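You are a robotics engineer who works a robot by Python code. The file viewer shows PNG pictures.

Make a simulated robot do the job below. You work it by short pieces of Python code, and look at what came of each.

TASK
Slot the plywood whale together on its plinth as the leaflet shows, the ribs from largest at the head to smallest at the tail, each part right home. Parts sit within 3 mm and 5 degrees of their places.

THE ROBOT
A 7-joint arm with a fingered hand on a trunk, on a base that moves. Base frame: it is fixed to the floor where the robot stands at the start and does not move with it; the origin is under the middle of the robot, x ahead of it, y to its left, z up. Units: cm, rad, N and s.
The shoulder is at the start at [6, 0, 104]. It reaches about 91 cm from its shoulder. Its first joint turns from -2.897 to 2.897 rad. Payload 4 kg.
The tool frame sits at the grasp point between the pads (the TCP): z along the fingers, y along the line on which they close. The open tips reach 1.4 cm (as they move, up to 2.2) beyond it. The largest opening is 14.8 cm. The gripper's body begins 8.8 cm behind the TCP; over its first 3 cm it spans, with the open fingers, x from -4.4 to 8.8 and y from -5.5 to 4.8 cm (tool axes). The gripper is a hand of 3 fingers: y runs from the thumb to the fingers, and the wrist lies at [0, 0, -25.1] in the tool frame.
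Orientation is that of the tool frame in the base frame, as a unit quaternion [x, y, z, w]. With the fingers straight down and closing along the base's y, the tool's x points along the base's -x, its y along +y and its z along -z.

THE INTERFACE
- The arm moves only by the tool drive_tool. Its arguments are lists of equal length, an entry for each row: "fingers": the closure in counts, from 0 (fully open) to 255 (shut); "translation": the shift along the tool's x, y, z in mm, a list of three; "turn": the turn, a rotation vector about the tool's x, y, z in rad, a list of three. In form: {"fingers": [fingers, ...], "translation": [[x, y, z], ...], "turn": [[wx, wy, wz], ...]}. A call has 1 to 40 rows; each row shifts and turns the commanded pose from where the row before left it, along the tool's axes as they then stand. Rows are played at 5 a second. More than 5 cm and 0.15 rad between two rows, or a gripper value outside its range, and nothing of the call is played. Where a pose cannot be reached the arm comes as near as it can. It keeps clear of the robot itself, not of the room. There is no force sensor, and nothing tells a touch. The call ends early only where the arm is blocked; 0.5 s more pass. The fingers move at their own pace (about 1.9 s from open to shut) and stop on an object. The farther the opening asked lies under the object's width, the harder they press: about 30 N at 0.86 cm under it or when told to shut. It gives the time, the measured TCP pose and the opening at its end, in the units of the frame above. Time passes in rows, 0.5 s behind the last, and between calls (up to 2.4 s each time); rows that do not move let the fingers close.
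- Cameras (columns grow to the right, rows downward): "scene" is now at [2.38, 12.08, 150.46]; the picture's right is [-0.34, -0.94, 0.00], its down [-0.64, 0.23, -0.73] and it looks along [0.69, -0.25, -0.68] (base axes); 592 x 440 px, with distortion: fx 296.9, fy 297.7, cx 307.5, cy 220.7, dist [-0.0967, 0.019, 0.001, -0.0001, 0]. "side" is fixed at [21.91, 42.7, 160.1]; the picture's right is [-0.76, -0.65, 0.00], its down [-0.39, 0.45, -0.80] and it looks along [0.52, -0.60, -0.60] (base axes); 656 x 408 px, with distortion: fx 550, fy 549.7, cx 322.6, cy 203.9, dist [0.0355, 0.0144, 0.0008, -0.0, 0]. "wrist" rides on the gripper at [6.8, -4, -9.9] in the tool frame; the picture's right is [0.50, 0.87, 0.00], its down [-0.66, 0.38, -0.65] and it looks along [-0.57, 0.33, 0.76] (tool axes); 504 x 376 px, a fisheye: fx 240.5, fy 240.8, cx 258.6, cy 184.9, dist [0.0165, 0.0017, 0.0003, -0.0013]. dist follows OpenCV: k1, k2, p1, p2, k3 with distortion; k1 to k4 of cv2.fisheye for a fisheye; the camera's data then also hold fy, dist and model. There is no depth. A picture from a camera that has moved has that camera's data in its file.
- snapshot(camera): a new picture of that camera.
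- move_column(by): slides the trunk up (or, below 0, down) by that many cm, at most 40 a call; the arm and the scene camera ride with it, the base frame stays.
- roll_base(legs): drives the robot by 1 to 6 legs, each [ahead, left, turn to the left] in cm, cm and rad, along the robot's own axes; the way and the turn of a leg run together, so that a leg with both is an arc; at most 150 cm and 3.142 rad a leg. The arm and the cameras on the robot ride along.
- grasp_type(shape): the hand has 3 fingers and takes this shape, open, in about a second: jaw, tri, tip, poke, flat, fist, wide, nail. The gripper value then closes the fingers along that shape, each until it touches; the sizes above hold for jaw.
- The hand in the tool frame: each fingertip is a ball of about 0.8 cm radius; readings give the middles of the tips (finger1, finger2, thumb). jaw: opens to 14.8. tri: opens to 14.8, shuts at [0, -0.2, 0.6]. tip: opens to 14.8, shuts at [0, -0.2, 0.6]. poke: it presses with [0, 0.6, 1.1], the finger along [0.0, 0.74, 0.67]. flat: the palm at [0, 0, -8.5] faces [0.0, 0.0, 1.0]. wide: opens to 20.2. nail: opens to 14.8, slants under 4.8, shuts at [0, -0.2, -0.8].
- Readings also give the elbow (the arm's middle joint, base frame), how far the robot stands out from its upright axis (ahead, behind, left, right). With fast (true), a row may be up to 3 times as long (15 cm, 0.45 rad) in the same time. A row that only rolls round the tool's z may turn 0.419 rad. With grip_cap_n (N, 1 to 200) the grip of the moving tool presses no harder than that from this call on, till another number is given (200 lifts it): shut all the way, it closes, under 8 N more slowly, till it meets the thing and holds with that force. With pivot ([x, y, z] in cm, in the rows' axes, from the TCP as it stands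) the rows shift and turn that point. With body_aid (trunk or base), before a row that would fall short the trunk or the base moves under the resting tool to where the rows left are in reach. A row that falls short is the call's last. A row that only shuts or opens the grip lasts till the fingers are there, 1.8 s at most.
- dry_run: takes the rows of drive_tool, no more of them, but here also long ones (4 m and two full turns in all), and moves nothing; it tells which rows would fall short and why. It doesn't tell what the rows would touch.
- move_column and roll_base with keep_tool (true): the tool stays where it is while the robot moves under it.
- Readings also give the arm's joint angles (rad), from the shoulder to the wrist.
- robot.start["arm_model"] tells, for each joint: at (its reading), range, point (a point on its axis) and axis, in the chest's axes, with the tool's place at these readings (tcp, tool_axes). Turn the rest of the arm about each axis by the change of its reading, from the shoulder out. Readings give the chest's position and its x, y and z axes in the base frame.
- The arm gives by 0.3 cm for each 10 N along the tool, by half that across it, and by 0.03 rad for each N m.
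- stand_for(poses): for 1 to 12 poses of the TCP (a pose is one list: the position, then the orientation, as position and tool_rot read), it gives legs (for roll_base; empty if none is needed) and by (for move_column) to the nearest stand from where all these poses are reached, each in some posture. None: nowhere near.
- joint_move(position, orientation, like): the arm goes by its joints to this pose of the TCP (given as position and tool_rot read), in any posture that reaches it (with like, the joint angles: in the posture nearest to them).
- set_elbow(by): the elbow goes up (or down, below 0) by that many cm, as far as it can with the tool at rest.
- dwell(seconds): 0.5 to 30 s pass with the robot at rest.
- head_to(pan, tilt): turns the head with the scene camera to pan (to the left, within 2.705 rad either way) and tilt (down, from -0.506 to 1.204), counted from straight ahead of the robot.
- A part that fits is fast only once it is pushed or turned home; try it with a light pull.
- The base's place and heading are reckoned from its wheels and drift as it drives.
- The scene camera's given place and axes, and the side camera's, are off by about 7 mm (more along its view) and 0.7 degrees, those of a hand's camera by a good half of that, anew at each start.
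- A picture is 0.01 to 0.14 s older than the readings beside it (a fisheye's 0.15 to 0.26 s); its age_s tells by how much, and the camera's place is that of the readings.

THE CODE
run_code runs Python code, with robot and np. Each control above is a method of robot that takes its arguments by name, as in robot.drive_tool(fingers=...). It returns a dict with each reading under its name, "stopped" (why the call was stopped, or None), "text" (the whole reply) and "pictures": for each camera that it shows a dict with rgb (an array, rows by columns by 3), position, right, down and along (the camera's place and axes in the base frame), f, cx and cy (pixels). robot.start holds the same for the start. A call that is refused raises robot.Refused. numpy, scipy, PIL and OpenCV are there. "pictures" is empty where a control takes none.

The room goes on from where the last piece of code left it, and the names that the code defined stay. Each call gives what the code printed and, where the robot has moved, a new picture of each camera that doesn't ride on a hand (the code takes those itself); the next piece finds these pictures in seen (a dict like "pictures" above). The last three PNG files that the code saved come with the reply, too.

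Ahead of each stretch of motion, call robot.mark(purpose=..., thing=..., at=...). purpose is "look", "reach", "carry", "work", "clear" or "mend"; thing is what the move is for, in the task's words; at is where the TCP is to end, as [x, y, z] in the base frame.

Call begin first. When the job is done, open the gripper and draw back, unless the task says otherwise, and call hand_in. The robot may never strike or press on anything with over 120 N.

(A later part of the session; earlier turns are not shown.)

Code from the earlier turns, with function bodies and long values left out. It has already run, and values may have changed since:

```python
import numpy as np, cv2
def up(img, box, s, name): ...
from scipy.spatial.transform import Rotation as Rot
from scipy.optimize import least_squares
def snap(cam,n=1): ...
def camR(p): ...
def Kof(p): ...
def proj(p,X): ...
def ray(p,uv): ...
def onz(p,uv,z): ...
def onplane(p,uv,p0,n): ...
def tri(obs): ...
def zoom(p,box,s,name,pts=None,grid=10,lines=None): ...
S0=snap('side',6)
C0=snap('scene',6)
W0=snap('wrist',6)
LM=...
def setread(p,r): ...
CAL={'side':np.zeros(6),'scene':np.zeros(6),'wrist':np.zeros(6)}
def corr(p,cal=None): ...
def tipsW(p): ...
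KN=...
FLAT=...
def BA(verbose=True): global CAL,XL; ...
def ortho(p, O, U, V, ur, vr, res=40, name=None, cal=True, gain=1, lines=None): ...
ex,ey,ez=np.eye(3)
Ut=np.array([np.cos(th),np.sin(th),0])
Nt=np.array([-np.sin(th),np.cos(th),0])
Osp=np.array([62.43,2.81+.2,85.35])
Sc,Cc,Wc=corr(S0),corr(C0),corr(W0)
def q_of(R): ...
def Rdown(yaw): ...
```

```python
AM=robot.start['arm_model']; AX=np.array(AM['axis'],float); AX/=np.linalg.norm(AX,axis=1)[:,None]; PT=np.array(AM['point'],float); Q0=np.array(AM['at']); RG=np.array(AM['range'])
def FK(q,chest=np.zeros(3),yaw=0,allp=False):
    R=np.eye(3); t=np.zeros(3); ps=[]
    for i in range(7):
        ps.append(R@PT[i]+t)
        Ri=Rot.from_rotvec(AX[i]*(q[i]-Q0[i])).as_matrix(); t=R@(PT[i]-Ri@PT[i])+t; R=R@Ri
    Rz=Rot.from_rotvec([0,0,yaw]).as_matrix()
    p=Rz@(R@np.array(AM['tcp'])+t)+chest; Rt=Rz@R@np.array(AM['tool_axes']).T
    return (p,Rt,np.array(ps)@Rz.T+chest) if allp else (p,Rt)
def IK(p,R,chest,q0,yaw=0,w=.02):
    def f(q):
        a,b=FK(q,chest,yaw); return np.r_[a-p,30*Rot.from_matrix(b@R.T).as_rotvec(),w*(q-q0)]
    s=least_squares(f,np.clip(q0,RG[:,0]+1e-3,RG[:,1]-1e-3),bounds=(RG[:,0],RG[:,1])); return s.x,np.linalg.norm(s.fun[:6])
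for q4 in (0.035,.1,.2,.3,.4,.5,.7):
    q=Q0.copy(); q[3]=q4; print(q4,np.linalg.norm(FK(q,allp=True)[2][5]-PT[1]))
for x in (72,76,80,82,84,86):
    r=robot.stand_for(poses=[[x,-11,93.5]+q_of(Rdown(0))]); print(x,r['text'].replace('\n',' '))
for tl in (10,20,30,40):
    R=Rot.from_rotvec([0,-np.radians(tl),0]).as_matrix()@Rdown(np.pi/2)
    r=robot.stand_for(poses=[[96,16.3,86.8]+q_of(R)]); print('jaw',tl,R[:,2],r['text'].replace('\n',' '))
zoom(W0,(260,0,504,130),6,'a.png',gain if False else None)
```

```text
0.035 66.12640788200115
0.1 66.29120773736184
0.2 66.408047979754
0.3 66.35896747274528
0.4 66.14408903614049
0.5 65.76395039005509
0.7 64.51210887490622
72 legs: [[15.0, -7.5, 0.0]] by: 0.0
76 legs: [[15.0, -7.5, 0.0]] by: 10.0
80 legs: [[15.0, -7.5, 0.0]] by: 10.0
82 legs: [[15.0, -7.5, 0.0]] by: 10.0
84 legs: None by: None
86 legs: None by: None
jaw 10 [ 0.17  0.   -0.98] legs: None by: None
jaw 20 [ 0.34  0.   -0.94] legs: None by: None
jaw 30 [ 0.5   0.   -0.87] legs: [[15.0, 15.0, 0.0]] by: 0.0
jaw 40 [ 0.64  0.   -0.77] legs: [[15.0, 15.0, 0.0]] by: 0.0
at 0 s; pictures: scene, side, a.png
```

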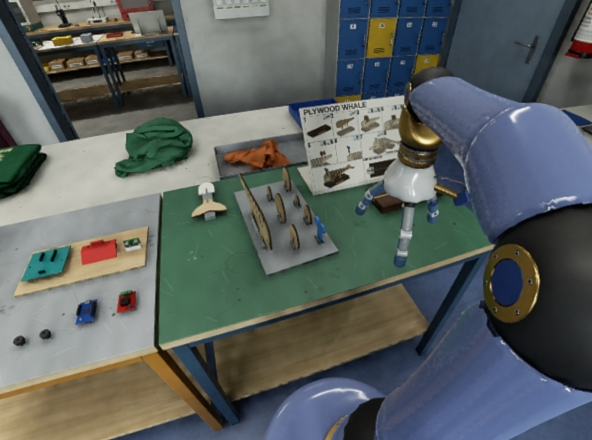

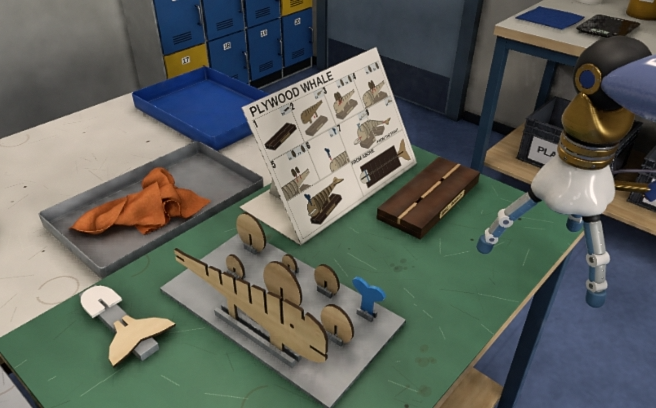

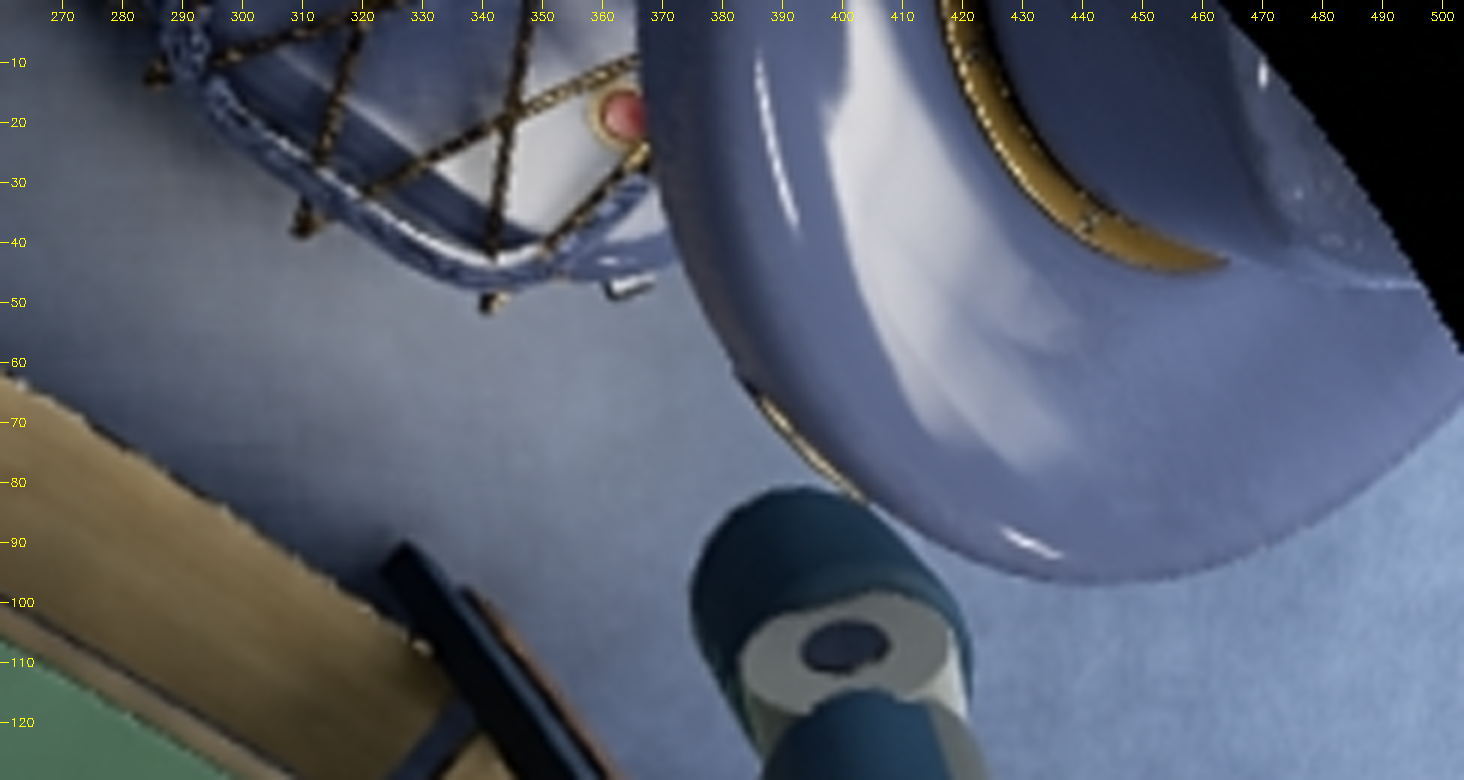

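```python
for z in (10,20,30,40,50): print(z,onz(Wc,[(285,12),(310,38),(341,51),(363,49)],z).tolist())
for z in (15,20,25,30): print('shelf',z,onz(Wc,[(262,63),(320,100),(180,22)],z).round(1).tolist())
# shelf front edge height from two views: line fit
for z in (10,15,20,25,30,35):
    a=onz(Wc,[(262,63),(320,100),(180,22)],z); b=onz(Cc,[(232,401),(427,329),(330,368)],z)
    print(z,np.polyfit(a[:,1],a[:,0],1),np.polyfit(b[:,1],b[:,0],1))
for z in (70,75,80,85,90): print('chest',z,onz(Wc,[(370,30),(385,65),(410,88),(440,97)],z).round(1).tolist(), onz(Cc,[(280,410),(330,377),(370,388)],z).round(1).tolist())
```

```text
10 [[22.712085856175683, -12.084723189852108, 10.0], [26.618890039519783, 3.3636123456792646, 10.0], [23.180125304198064, 18.613796178589702, 10.0], [15.74313391872889, 26.662411614290022, 10.0]]
20 [[23.18978538388453, -12.957169257966452, 20.0], [26.74457137334462, 1.0992113910322878, 20.0], [23.615652664215034, 14.97529457355764, 20.0], [16.848763017298555, 22.298698574033935, 20.0]]
30 [[23.667484911593377, -13.829615326080798, 30.0], [26.870252707169456, -1.1651895636146925, 30.0], [24.051180024232007, 11.336792968525586, 30.0], [17.954392115868217, 17.934985533777848, 30.0]]
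40 [[24.145184439302227, -14.702061394195145, 40.0], [26.99593404099429, -3.4295905182616693, 40.0], [24.48670738424898, 7.698291363493524, 40.0], [19.06002121443788, 13.571272493521768, 40.0]]
50 [[24.622883967011074, -15.574507462309487, 50.0], [27.121615374819125, -5.693991472908646, 50.0], [24.922234744265953, 4.059789758461466, 50.0], [20.165650313007546, 9.207559453265677, 50.0]]
shelf 15 [[47.1, -9.1, 15.0], [47.9, 22.9, 15.0], [46.7, -48.8, 15.0]]
shelf 20 [[46.2, -9.7, 20.0], [47.0, 20.8, 20.0], [45.8, -47.6, 20.0]]
shelf 25 [[45.3, -10.3, 25.0], [46.0, 18.7, 25.0], [44.9, -46.3, 25.0]]
shelf 30 [[44.4, -10.9, 30.0], [45.1, 16.6, 30.0], [44.0, -45.0, 30.0]]
10 [ 0.02 48.32] [ 0.02 49.26]
15 [ 0.02 47.42] [ 0.02 47.6 ]
20 [ 0.02 46.52] [ 0.02 45.93]
25 [ 0.02 45.62] [ 0.02 44.26]
30 [ 0.02 44.72] [ 0.02 42.6 ]
35 [ 0.02 43.83] [ 0.02 40.93]
chest 70 [[18.0, -0.9, 70.0], [21.8, 7.1, 70.0], [21.5, 16.5, 70.0], [16.9, 25.9, 70.0]] [[23.9, 11.2, 70.0], [26.8, -3.1, 70.0], [20.7, -11.4, 70.0]]
chest 75 [[19.0, -2.9, 75.0], [22.4, 4.2, 75.0], [22.1, 12.7, 75.0], [18.0, 21.3, 75.0]] [[22.6, 11.3, 75.0], [25.3, -2.2, 75.0], [19.5, -9.9, 75.0]]
chest 80 [[20.0, -5.0, 80.0], [23.0, 1.4, 80.0], [22.8, 9.0, 80.0], [19.1, 16.6, 80.0]] [[21.3, 11.3, 80.0], [23.8, -1.2, 80.0], [18.4, -8.5, 80.0]]
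chest 85 [[21.0, -7.0, 85.0], [23.6, -1.4, 85.0], [23.4, 5.2, 85.0], [20.2, 11.9, 85.0]] [[20.0, 11.3, 85.0], [22.3, -0.3, 85.0], [17.3, -7.1, 85.0]]
chest 90 [[22.0, -9.1, 90.0], [24.2, -4.2, 90.0], [24.1, 1.5, 90.0], [21.3, 7.2, 90.0]] [[18.7, 11.4, 90.0], [20.8, 0.6, 90.0], [16.2, -5.6, 90.0]]
at 0 s; pictures: none, as the robot has not moved
```

```python
robot.mark(purpose='reach',thing='whale spine',at=[50.5,-43,121.3])
r=robot.move_column(by=10); print(r['text'])
r=robot.roll_base(legs=[[15.5,-25,0]]); print(r['text']); LAST=r
def grab(cam,n=4):
    p=snap(cam,n); p['name']=cam; setread(p,LAST); p['base']=np.array(LAST['robot x, y, heading']); return p
S1,C1,W1=grab('side'),grab('scene'),grab('wrist')
zoom(W1,(0,0,504,376),3,'a.png',grid=20)
```

```text
t: 1.7
position: [34.97, -18.39, 121.33]
tool_rot: [0.0, 1.0, 0.0, 0.0]
opening: 14.82
shape: jaw
fingertips: [[7.09, 4.17, 0.59], [-7.06, 4.15, 0.61], [0.07, -8.25, 0.67]]
joint angles: [-0.686, -0.152, -1.122, 1.78, -0.138, 1.429, -1.984]
elbow: [5.36, -4.94, 147.58]
trunk travel left (down, up): [-57.5, 1.5]
robot x, y, heading: [-0.29, -0.28, -0.004]
stands out: [43.2, 28.5, 31.4, 27.4]
chest position: [-0.01, -0.08, 113.92]
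chest axes: [[1.0, 0.0, 0.0], [0.0, 1.0, 0.0], [0.0, 0.0, 1.0]]
head pan, tilt: [-0.346, 0.747]
t: 4.1
position: [50.24, -42.67, 121.38]
tool_rot: [-0.003, 1.0, 0.0, 0.0]
opening: 14.82
shape: jaw
fingertips: [[7.09, 4.17, 0.59], [-7.06, 4.15, 0.61], [0.07, -8.25, 0.67]]
joint angles: [-0.686, -0.152, -1.122, 1.778, -0.138, 1.431, -1.984]
elbow: [20.71, -29.7, 147.84]
trunk travel left (down, up): [-57.4, 1.6]
robot x, y, heading: [15.08, -24.84, 0.008]
stands out: [43.2, 32.2, 31.5, 29.4]
chest position: [15.18, -24.68, 113.99]
chest axes: [[1.0, 0.0067, 0.0001], [-0.0067, 1.0, -0.0002], [-0.0001, 0.0002, 1.0]]
head pan, tilt: [-0.346, 0.747]
at 4 s; pictures: scene, side, a.png
```

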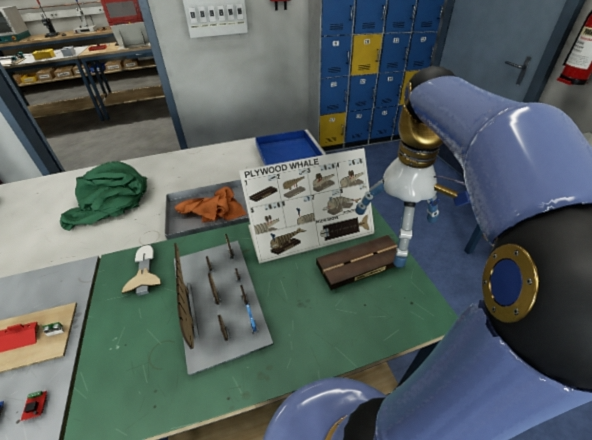

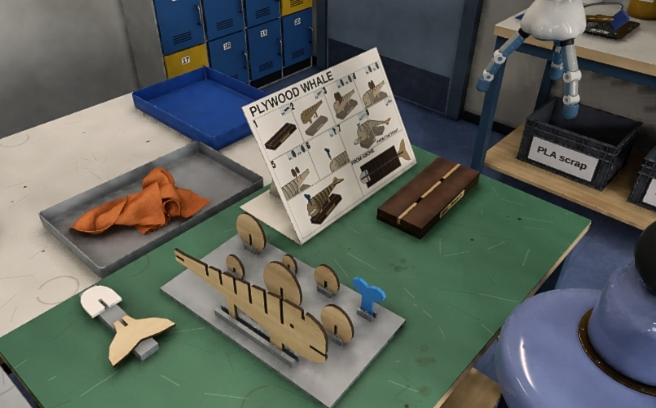

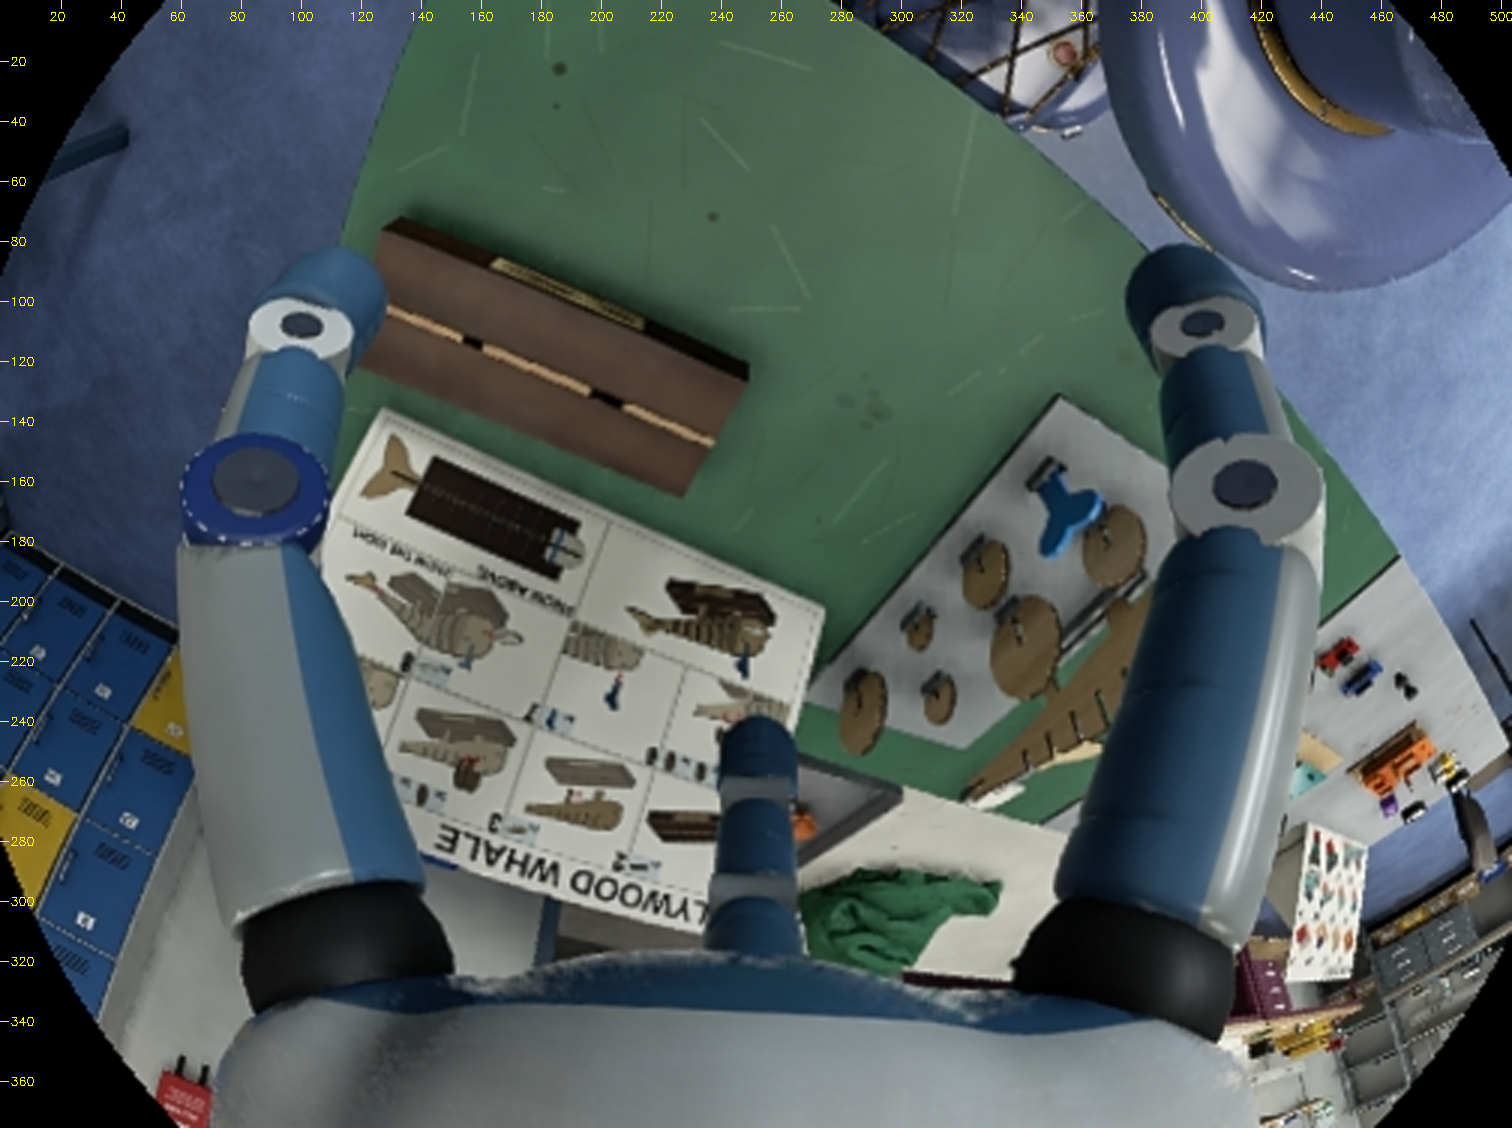

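```python
O=XL['leafBL']; U=XL['leafBR']-O; U/=np.linalg.norm(U); V=XL['leafTL']-O; V-=U*(V@U); V/=np.linalg.norm(V)
ortho(W1,O,U,V,(-1,43),(-1,31),32,'a.png',gain=1.15)
pr=proj(corr(W1),np.array(list(XL.values())))
zoom(W1,(110,55,300,180),8,'b.png',pts=pr)
zoom(W1,(255,120,400,280),8,'c.png',pts=pr)
print({k:v.round(1).tolist() for k,v in zip(XL,pr)})
```

```text
{'trayA': [350.3, 131.5], 'trayB': [405.9, 169.6], 'trayC': [319.2, 249.7], 'leafBL': [271.6, 201.8], 'leafFoot': [238.3, 237.5], 'leafTL': [237.0, 310.8], 'eye': [387.2, 212.6], 'tail': [321.5, 266.9], 'spot1': [182.9, 21.6], 'stain': [289.5, 136.0], 'spot4': [269.7, 172.5], 'spot3': [409.9, 130.1], 'plNLt': [245.6, 126.3], 'plNLb': [245.0, 119.7], 'plNRt': [123.6, 75.3], 'plNRb': [129.7, 70.9], 'plFRt': [114.2, 120.2], 'leafBR': [123.5, 134.3], 'slotR': [153.6, 112.8]}
at 4 s; pictures: a.png, b.png, c.png
```

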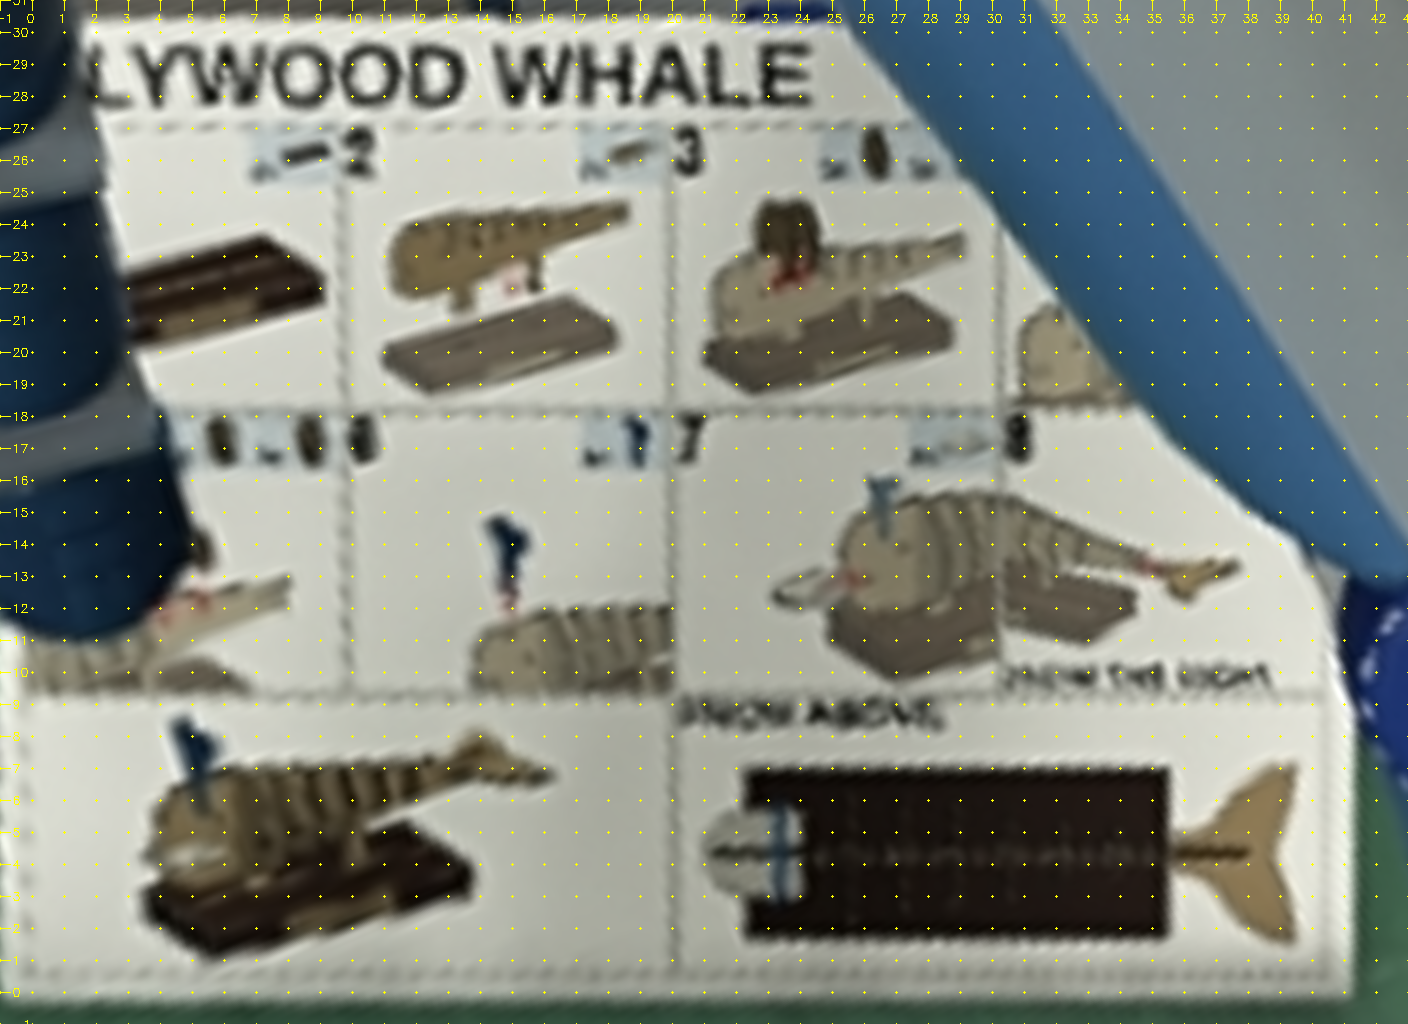

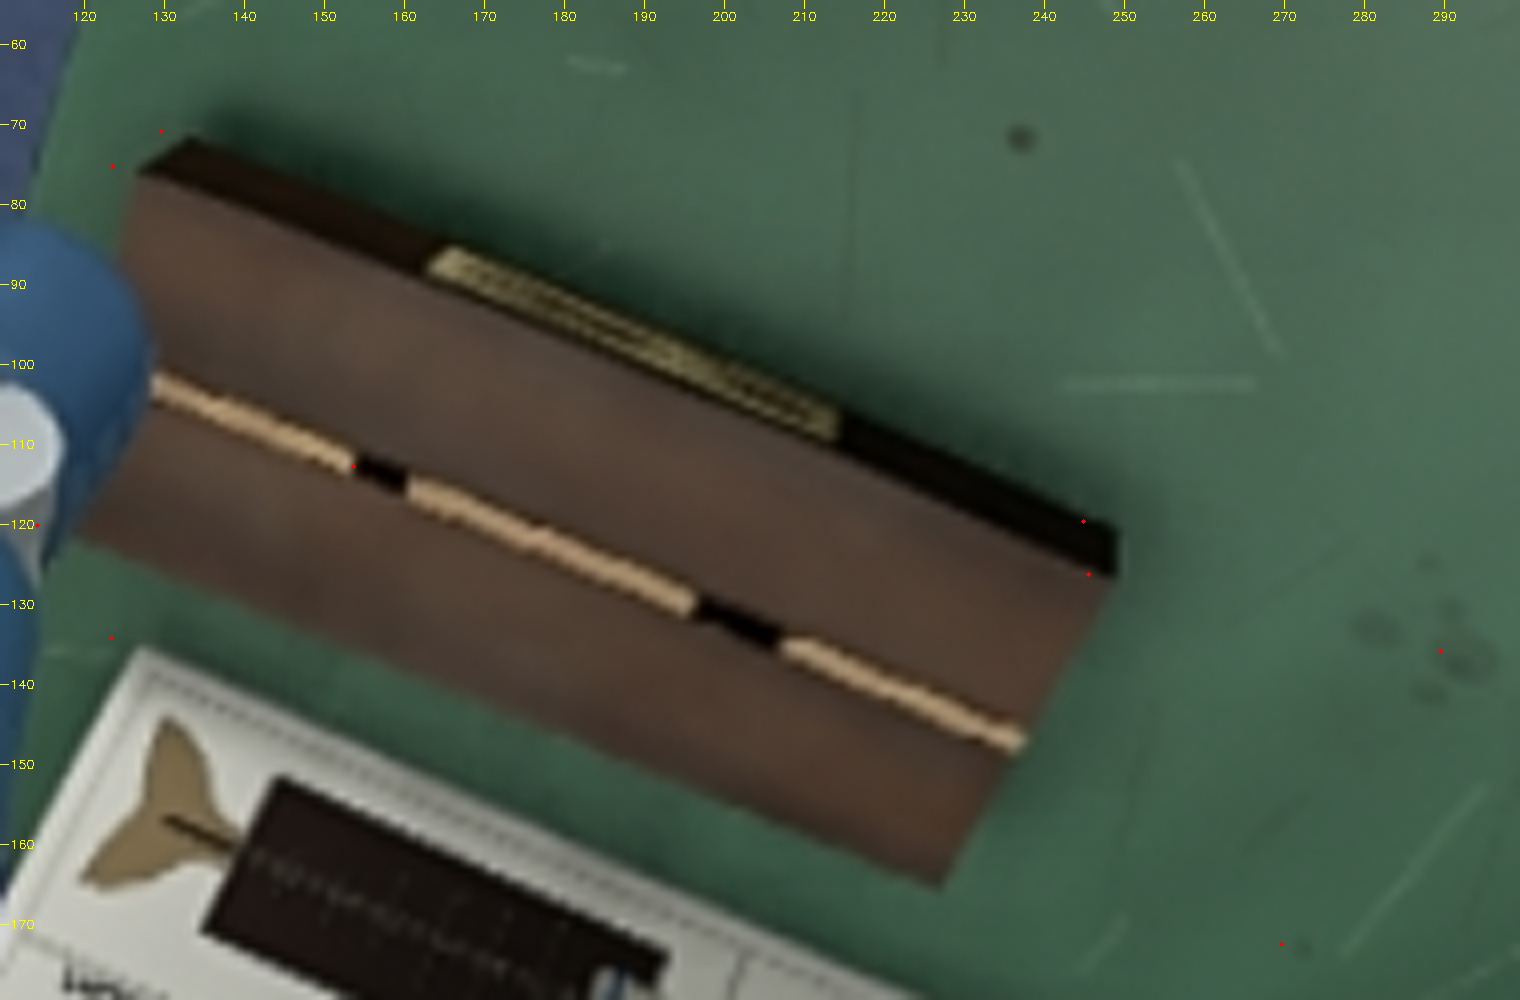

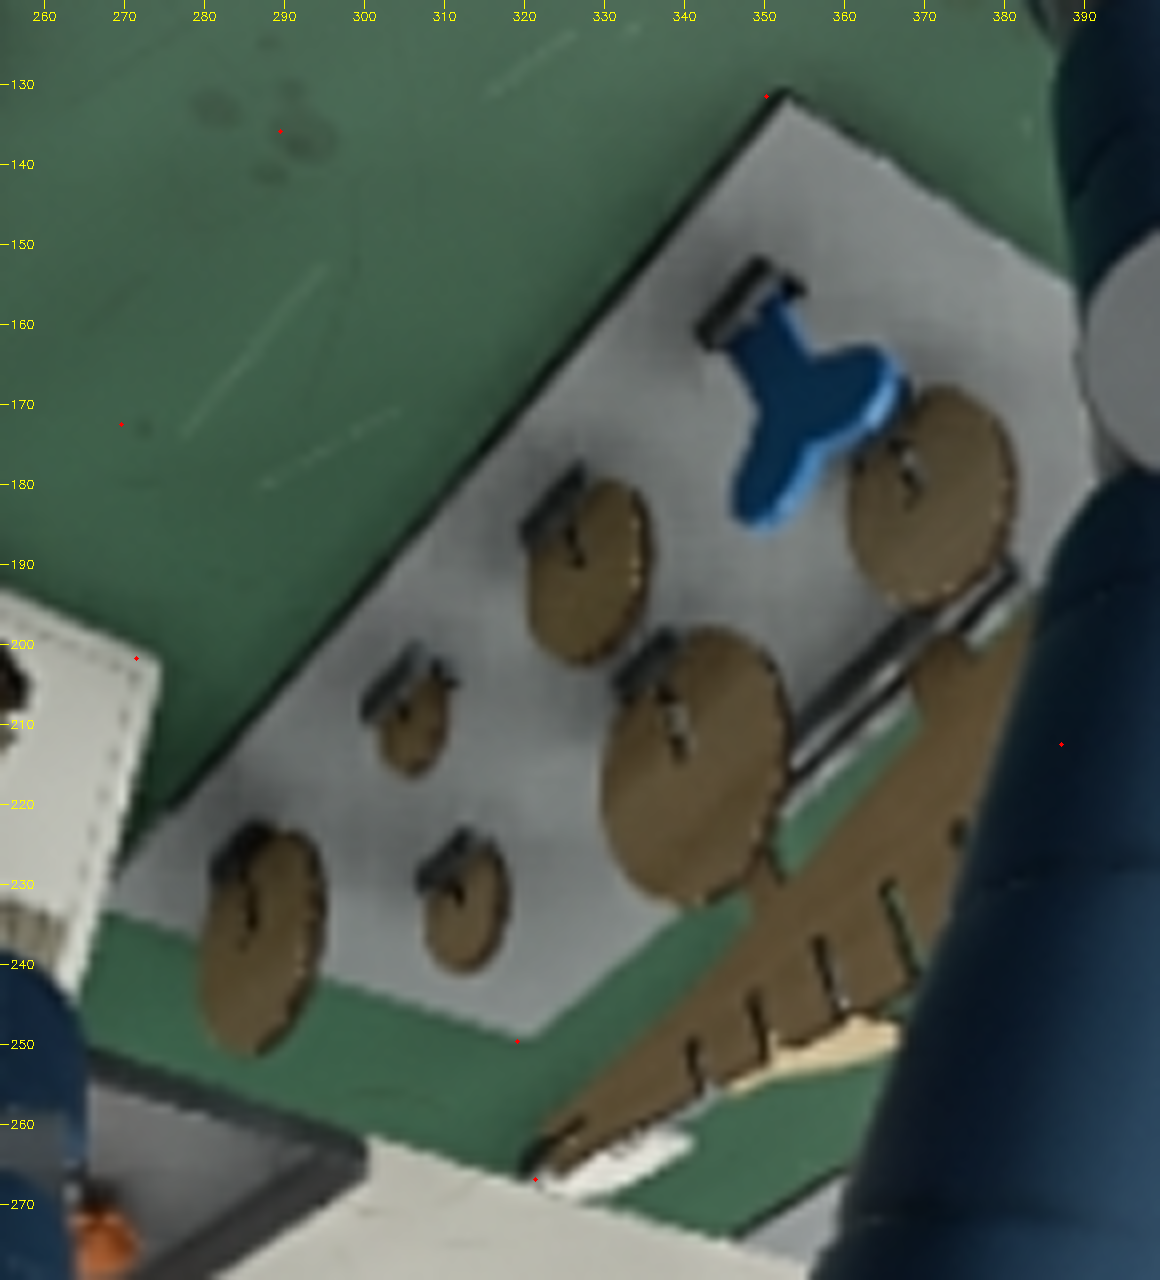

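```python
pr=proj(corr(C1),np.array(list(XL.values())))
zoom(C1,(160,225,290,380),8,'a.png',pts=pr)
zoom(C1,(285,190,445,330),8,'b.png',pts=np.r_[pr,proj(corr(C1),tipsW(C1))])
zoom(S1,(465,20,595,130),9,'c.png',pts=proj(corr(S1),tipsW(S1)))
print({k:v.round(1).tolist() for k,v in zip(XL,pr)}); print(proj(corr(S1),tipsW(S1)))
```

```text
{'trayA': [274.4, 341.6], 'trayB': [190.3, 373.1], 'trayC': [175.0, 258.0], 'leafBL': [260.7, 262.1], 'leafFoot': [249.6, 224.1], 'leafTL': [242.4, 169.4], 'eye': [186.5, 318.3], 'tail': [176.7, 242.1], 'spot1': [412.5, 302.2], 'stain': [301.7, 303.8], 'spot4': [285.0, 276.6], 'spot3': [230.3, 397.3], 'plNLt': [332.3, 283.6], 'plNLb': [332.4, 289.1], 'plNRt': [407.8, 256.0], 'plNRb': [406.0, 261.9], 'plFRt': [389.0, 233.7], 'leafBR': [375.6, 231.8], 'slotR': [376.3, 252.1]}
[[567.94 111.13]
 [481.71  85.2 ]
 [554.76  73.16]]
at 4 s; pictures: a.png, b.png, c.png
```

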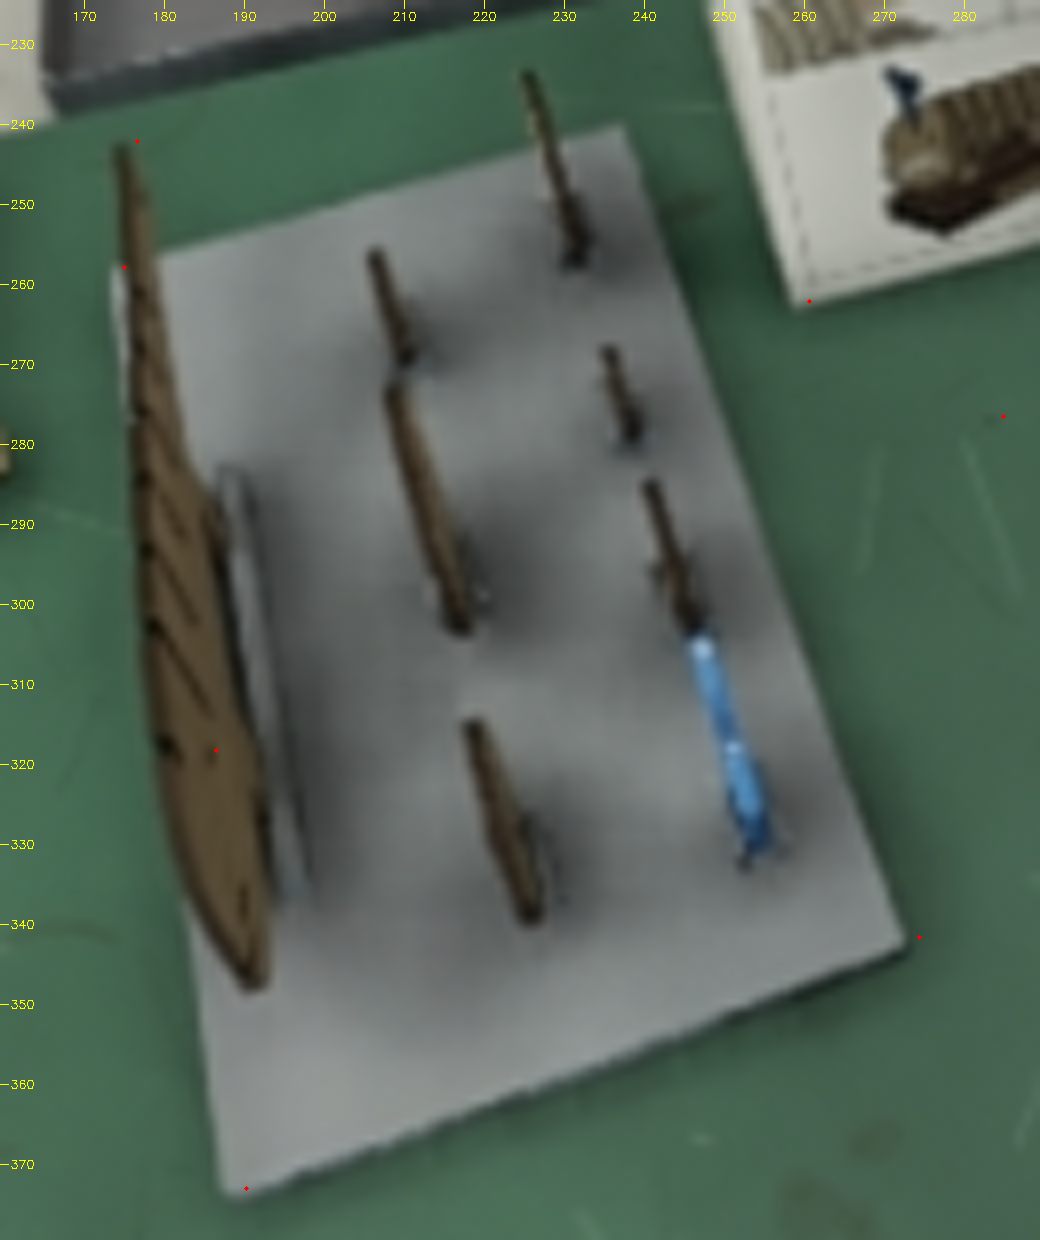

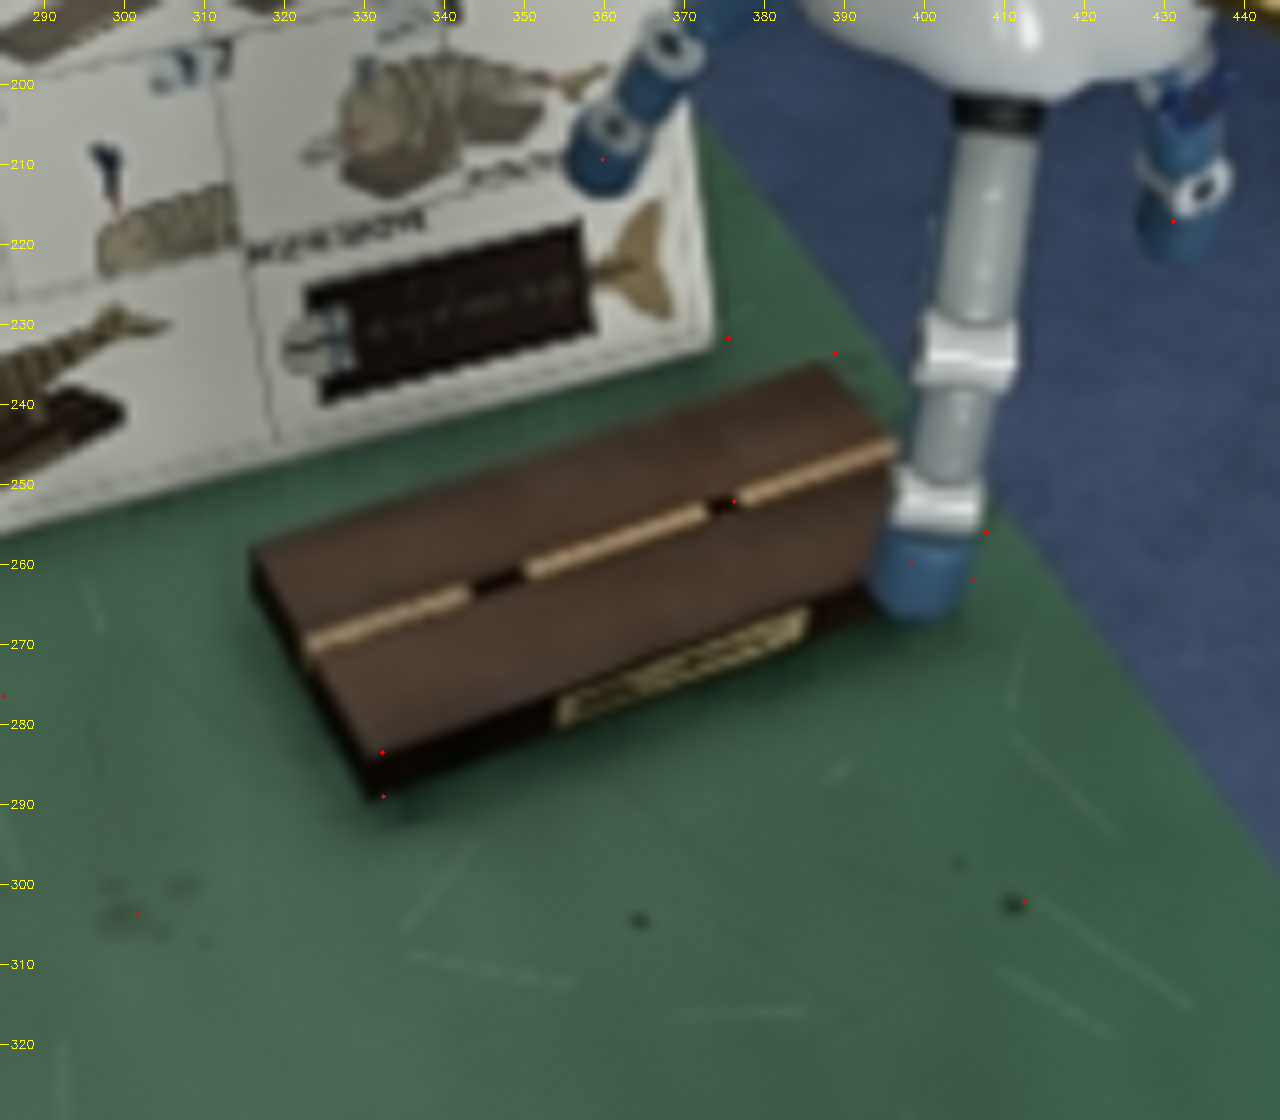

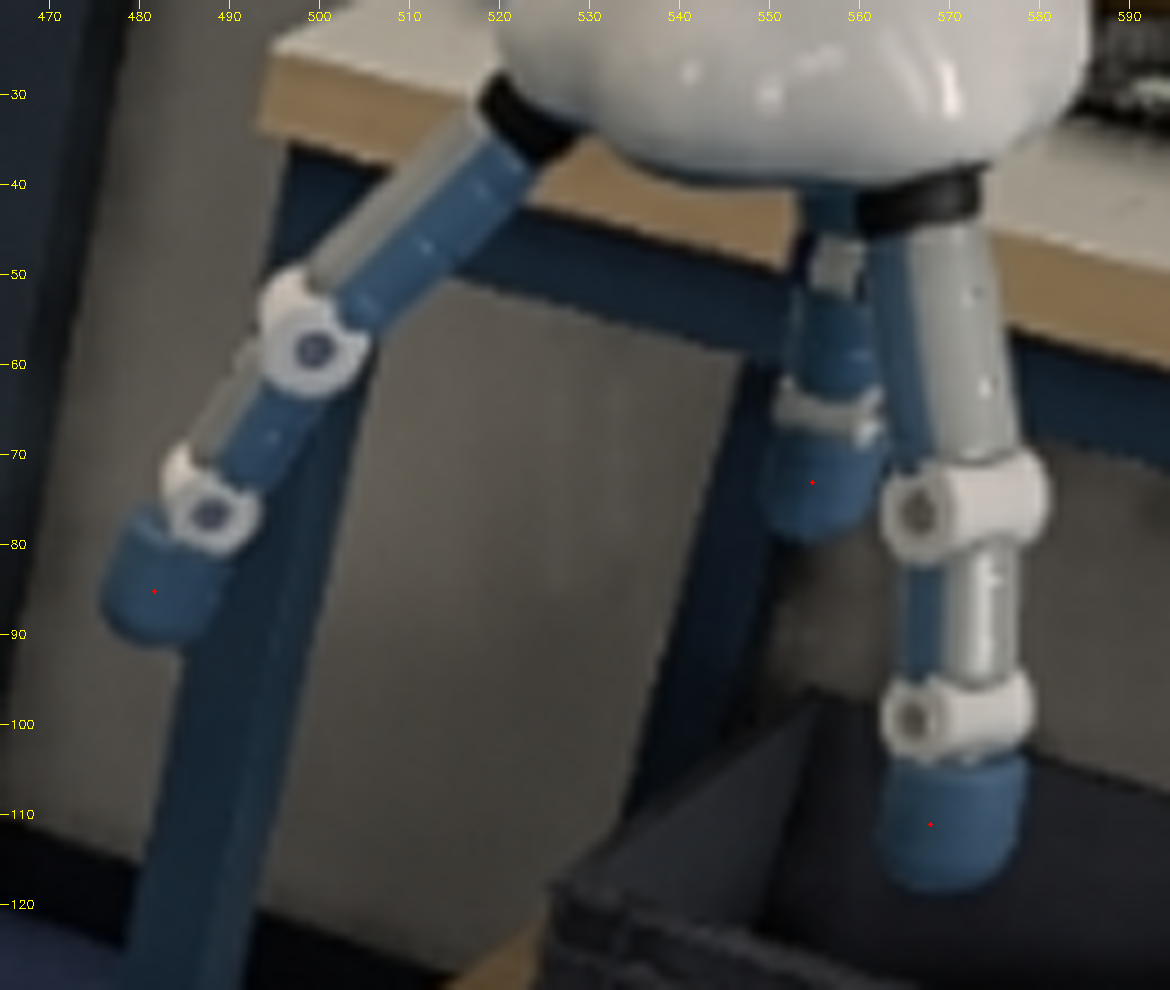

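```python
for p in (S0,C0,W0): p['ep']=0
for p in (S1,C1,W1): p['ep']=1
EP={0:np.zeros(3),1:np.zeros(3)}; CUR=1
def epT(e): 
    Rz=Rot.from_rotvec([0,0,e[2]]).as_matrix(); c=np.array([50,-20,0.]); return Rz, c-Rz@c+np.r_[e[:2],0]
def corr(p,cal=None,ep=None,dp=None):
    c=(cal or CAL)[p['name']]; q=dict(p); R=camR(p)
    pos=p['position']+c[:3]@R; R2=Rot.from_rotvec(c[3:]).as_matrix()@R
    if dp is None: dp=p.get('dp',np.zeros(6))
    if p['name']!='side':
        Rd=Rot.from_rotvec(dp[3:]).as_matrix(); pos=pos+dp[:3]; R2=R2@Rd.T
        Rz,t=epT((ep or EP)[p['ep']]); pos=Rz@pos+t; R2=R2@Rz.T
    q['position']=pos; q['right'],q['down'],q['along']=R2; return q
add={'trayA':[(W1,(352.8,131.9)),(C1,(272.7,342.3))],'trayB':[(C1,(187.7,374.2))],'trayC':[(W1,(320.6,249.3)),(C1,(173.1,258))],
'leafBL':[(W1,(274.7,202.3)),(C1,(258.8,263.2))],'spot1':[(W1,(185.8,22.5)),(C1,(411.2,302.7))],'stain':[(W1,(292.3,136.8)),(C1,(299.5,304.5))],
'spot4':[(W1,(272.4,173))],'plNLt':[(W1,(249,126.9)),(C1,(330.6,284.2))],'plNLb':[(W1,(249.2,120.5)),(C1,(330.5,290))],
'plNRt':[(W1,(126.6,76.2))],'plNRb':[(W1,(133,71.4))],'plFRt':[(C1,(387.3,234.3))],'leafBR':[(W1,(126.9,135.1)),(C1,(373.7,232.6))],
'slotR':[(W1,(157.1,113.7)),(C1,(374.7,252.8))]}
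for k,v in add.items(): LM[k]+=v
LM['slotF']=[(S0,(418.7,200)),(W1,(201.7,132.6)),(C1,(346.7,262.3))]
LM['plFLt']=[(S0,(376.8,208.2)),(W1,(227.2,165.8)),(C1,(315.6,258))]
LM['spot2']=[(S0,(471.5,239.3)),(W1,(237.1,71.8)),(C1,(364.4,304.6))]
LM['trayD']=[(W0,(168.7,258)),(C1,(237.4,240.1))]
FLAT[0].append('spot2'); FLAT[1].append('trayD'); FLAT[2]+=['slotF','plFLt']
KN=[(p,X,uv,s,0) for p,X,uv,s in KN]
t=tipsW(S1); KN+=[(S1,t[0],(569.6,111.3),1,1),(S1,t[1],(482.3,84.8),1,1),(S1,t[2],(555.3,73.5),1,1)]
def BA(verbose=True):
    global CAL,XL,EP
    names=list(LM); cams=['side','scene','wrist']; eps=[e for e in EP if e!=CUR]
    pics={}
    for k in names:
        for p,uv in LM[k]: pics.setdefault(id(p),[p,[],[]]); pics[id(p)][1].append(names.index(k)); pics[id(p)][2].append(uv)
    wp=[v[0] for v in pics.values() if v[0]['name']!='side']
    n1=18+3*len(eps); n2=n1+6*len(wp)
    x0=np.r_[np.concatenate([CAL[c] for c in cams]),np.concatenate([EP[e] for e in eps]),np.concatenate([p.get('dp',np.zeros(6)) for p in wp]),np.concatenate([tri([(corr(p),uv) for p,uv in LM[k]])[0] for k in names])]
    def un(x):
        cal={c:x[6*i:6*i+6] for i,c in enumerate(cams)}; ep={e:x[18+3*i:21+3*i] for i,e in enumerate(eps)}; ep[CUR]=np.zeros(3)
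        dp={id(p):x[n1+6*i:n1+6*i+6] for i,p in enumerate(wp)}; return cal,ep,dp,x[n2:].reshape(-1,3)
    def f(x):
        cal,ep,dp,X=un(x); r=[]; cc={}
        for i,(p,ix,uv) in pics.items():
            cc[i]=corr(p,cal,ep,dp.get(i)); r.append(((proj(cc[i],X[ix])-np.array(uv))/.35).ravel())
        for p,Xk,uv,s,e in KN:
            Rz,t=epT(ep[e]); q=cc.get(id(p)) or corr(p,cal,ep); r.append((proj(q,Rz@Xk+t)[0]-uv)/s)
        for g in FLAT:
            z=X[[names.index(k) for k in g],2]; r.append((z-z.mean())/.03)
        for c in cams:
            s=.55 if c=='wrist' else 1
            r+=[cal[c][:3]/(s*np.array([.5,.5,.8])),cal[c][3:]/(s*.008)]
        for e in eps: r.append(ep[e]/np.array([1,1,.01]))
        for v in dp.values(): r.append(v/np.array([.06,.06,.06,.0015,.0015,.0015]))
        return np.concatenate(r)
    s=least_squares(f,x0,loss='soft_l1',x_scale='jac',max_nfev=40)
    CAL,EP,dp,X=un(s.x); XL=dict(zip(names,X))
    for p in wp: p['dp']=dp[id(p)]
    if verbose:
        for c in cams: print(c,CAL[c][:3],np.degrees(CAL[c][3:]))
        print({e:(v[:2],np.degrees(v[2])) for e,v in EP.items()}); print([ (p['dp'][:3].round(2).tolist(),np.degrees(p['dp'][3:]).round(2).tolist()) for p in wp])
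        for k in names: print(k,XL[k],[np.round(np.linalg.norm(proj(corr(p),XL[k])[0]-uv),1).tolist() for p,uv in LM[k]])
        for p,Xk,uv,s_,e in KN:
            Rz,t=epT(EP[e]); print(p['name'],np.round(proj(corr(p),Rz@Xk+t)[0]-uv,1),end=' ')
BA()
```

```text
side [-0.01  0.18  0.24] [ 0.08 -0.03  0.08]
scene [0.21 0.2  0.95] [-0.31 -0.37 -0.75]
wrist [ 0.61 -0.05  0.37] [0.34 0.05 0.06]
{0: (array([-0.03,  0.46]), np.float64(0.1761721666648403)), 1: (array([0., 0.]), np.float64(0.0))}
[([0.0, -0.01, 0.0], [0.01, -0.02, -0.03]), ([-0.02, 0.03, -0.0], [0.01, 0.01, 0.03]), ([0.01, -0.02, -0.0], [-0.01, -0.03, -0.03]), ([-0.0, 0.01, -0.01], [-0.01, 0.01, 0.01])]
trayA [ 53.51 -15.98  85.62] [0.2, 0.1, 0.1, 0.2, 0.3]
trayB [52.5   5.7  85.63] [0.2, 0.3, 0.3, 0.1]
trayC [92.23  7.53 85.61] [0.3, 0.1, 0.3, 0.4]
leafBL [ 81.13 -18.96  85.06] [0.4, 0.1, 0.6, 0.1, 0.4]
leafFoot [100.27 -19.38  85.03] [0.1, 0.2]
leafTL [ 96.95 -19.94 110.6 ] [0.0, 0.0]
eye [62.28  3.3  94.23] [0.3, 0.3, 0.8]
tail [89.49  4.42 94.76] [0.1, 0.1, 0.3]
spot1 [ 51.22 -56.81  84.79] [0.2, 0.2, 0.3, 0.2, 0.2]
stain [ 62.22 -26.45  84.79] [0.4, 0.8, 0.3, 0.1, 0.3]
spot4 [ 73.12 -24.79  84.79] [0.1, 0.2, 0.0]
spot3 [44.18 -2.52 84.79] [0.1, 0.1]
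plNLt [ 63.61 -36.51  87.85] [0.2, 0.3, 0.2, 0.1]
plNLb [ 63.68 -36.65  84.8 ] [0.1, 0.8, 0.4, 0.1]
plNRt [ 64.74 -63.3   87.85] [0.1, 0.1, 0.1]
plNRb [ 64.73 -63.43  84.8 ] [0.2, 0.3, 0.2]
plFRt [ 75.6  -62.93  87.85] [0.1, 0.2, 0.1]
leafBR [ 80.33 -60.75  85.08] [0.5, 0.4, 0.0, 0.2]
slotR [ 69.77 -54.62  87.86] [0.2, 0.2, 0.1, 0.1]
slotF [ 69.43 -44.46  87.86] [0.2, 0.3, 0.1]
plFLt [ 74.53 -36.05  87.85] [0.1, 0.0, 0.2]
spot2 [ 55.59 -43.77  84.79] [0.1, 0.1, 0.2]
trayD [ 93.14 -14.29  85.62] [0.0, 0.0]
side [-0.9  0.3] side [0.9 1.1] side [0.1 1.3] scene [-0.3 -0.5] scene [0.4 0.3] scene [-0.   0.1] side [-0.9 -0.8] side [ 0.4 -0.1] side [ 0.4 -0.8]
at 4 s; pictures: none, as the robot has not moved
```

```python
from scipy.interpolate import CubicSpline, PchipInterpolator
def meas(r=None):
    r=r or LAST; return np.array(r['position'],float),Rot.from_quat(r['tool_rot']).as_matrix()
CMD=list(meas()); FING=0
def rv(v): return Rot.from_rotvec(v).as_matrix()
def plan(wps,vmax=4.0,wmax=.12,acc=1.3,blend=3.0,minrows=2,vend=None):
    """wps: list of (p,R,fingers); returns list of (p,R,f) at row times; corners rounded"""
    P=[CMD[0]]+[np.array(w[0],float) for w in wps]; Rs=[CMD[1]]+[w[1] for w in wps]; F=[FING]+[w[2] for w in wps]
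    k=vmax/wmax
    rvs=[Rot.from_matrix(R@Rs[len(Rs)//2].T).as_rotvec() for R in Rs]; Rm=Rs[len(Rs)//2]
    Y=np.c_[np.array(P),np.array(rvs)*k,np.array(F,float)*1e-4]
    # rounded polyline
    pts=[Y[0]]
    for i in range(1,len(Y)-1):
        a,b=Y[i-1]-Y[i],Y[i+1]-Y[i]; la,lb=np.linalg.norm(a),np.linalg.norm(b)
        bl=wps[i-1][3] if len(wps[i-1])>3 else blend
        A=Y[i]+a*min(bl/la,.5 if i>1 else .9); B=Y[i]+b*min(bl/lb,.5 if i<len(Y)-2 else .9)
        for t in np.linspace(0,1,15): pts.append((1-t)**2*A+2*t*(1-t)*Y[i]+t*t*B)
    pts.append(Y[-1]); pts=np.array(pts)
    d=np.diff(pts,axis=0); ds=np.maximum(np.linalg.norm(d[:,:3],axis=1),np.linalg.norm(d[:,3:6],axis=1))+1e-9
    s=np.r_[0,np.cumsum(ds)]; L=s[-1]
    ss=np.linspace(0,L,2000); v=np.minimum(vmax,np.minimum(np.sqrt(2*acc*ss+(.3*min(vmax,acc))**2),np.sqrt(2*acc*.7*(L-ss)+(.3*min(vmax,acc))**2)))
    T=np.r_[0,np.cumsum(np.diff(ss)/(.5*(v[1:]+v[:-1])))]; n=max(minrows,int(np.ceil(T[-1])))
    si=np.interp(np.linspace(0,T[-1],n+1)[1:],T,ss)
    Z=np.array([np.interp(si,s,pts[:,j]) for j in range(7)]).T
    return [(z[:3],rv(z[3:6]/k)@Rm,int(round(z[6]*1e4))) for z in Z]
def rows(seq):
    p,R=CMD; tr=[];tu=[];fi=[]
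    for p2,R2,f in seq:
        tr.append((10*R.T@(p2-p)).round(3).tolist()); tu.append(Rot.from_matrix(R.T@R2).as_rotvec().round(6).tolist()); fi.append(int(f)); p,R=p2,R2
    return dict(fingers=fi,translation=tr,turn=tu)
def dry(seq):
    r=robot.dry_run(**rows(seq)); print(len(seq),'rows:',r['text'][:600]); return r
def show(r):
    p,R=meas(r); print('t',r['t'],'pos',p,'err',p-CMD[0],'rot err',np.degrees(Rot.from_matrix(R@CMD[1].T).as_rotvec()),'open',r['opening'],'stopped',r['stopped'])
    print(' tips',r['fingertips'],'q',r['joint angles'],'chest',r['chest position'])
def run(seq,**kw):
    global CMD,FING,LAST
    assert len(seq)<=40
    r=robot.drive_tool(**rows(seq),**kw); LAST=r; CMD=[seq[-1][0].copy(),seq[-1][1].copy()]; FING=seq[-1][2]; show(r)
    if r['stopped'] or 'short' in r['text']: print(r['text'])
    return r
def grab(cam,n=4):
    p=snap(cam,n); p['name']=cam; setread(p,LAST); p['ep']=CUR; p['cmd']=(CMD[0].copy(),CMD[1].copy()); return p
def cnt(op): return int(round(255*(1-op/14.82)))
th=np.arctan2(*(XL['trayC']-XL['trayB'])[[1,0]]); print(np.degrees(th),np.degrees(np.arctan2(*(XL['trayD']-XL['trayA'])[[1,0]])))
th=np.radians(2.5); Ut=np.array([np.cos(th),np.sin(th),0]); Nt=np.array([-np.sin(th),np.cos(th),0])
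Osp=np.array([62.3,3.3,85.62])
g=Osp+10.3*Ut+.35*Nt; 
seq=plan([(np.r_[g[:2],104]+[-4,-8,4],Rdown(th),cnt(6),8),(np.r_[g[:2],102.5],Rdown(th),cnt(5.5))]); dry(seq)
print(np.array([s[0] for s in seq]))
ortho(S0,Osp+.25*Nt,Ut,ez,(-8,30),(-1,15),40,'a.png');
```

```text
2.6277688254967333 2.4485639782023765
17 rows: every row is in reach
fingertips at the last pose, as now bent (base frame): [[65.3, 7.9, 101.9], [79.4, 8.5, 101.9], [72.9, -4.1, 101.9]]
[[ 50.66 -41.78 121.07]
 [ 51.6  -39.79 120.39]
 [ 53.06 -36.71 119.32]
 [ 54.68 -33.29 118.14]
 [ 56.3  -29.86 116.96]
 [ 57.92 -26.43 115.78]
 [ 59.54 -23.   114.59]
 [ 61.16 -19.58 113.41]
 [ 62.78 -16.15 112.23]
 [ 64.4  -12.72 111.04]
 [ 66.02  -9.3  109.84]
 [ 67.63  -5.95 108.44]
 [ 69.21  -2.69 106.81]
 [ 70.59   0.11 105.17]
 [ 71.6    2.14 103.84]
 [ 72.26   3.46 102.94]
 [ 72.57   4.1  102.5 ]]
at 4 s; pictures: scene, side, a.png
```

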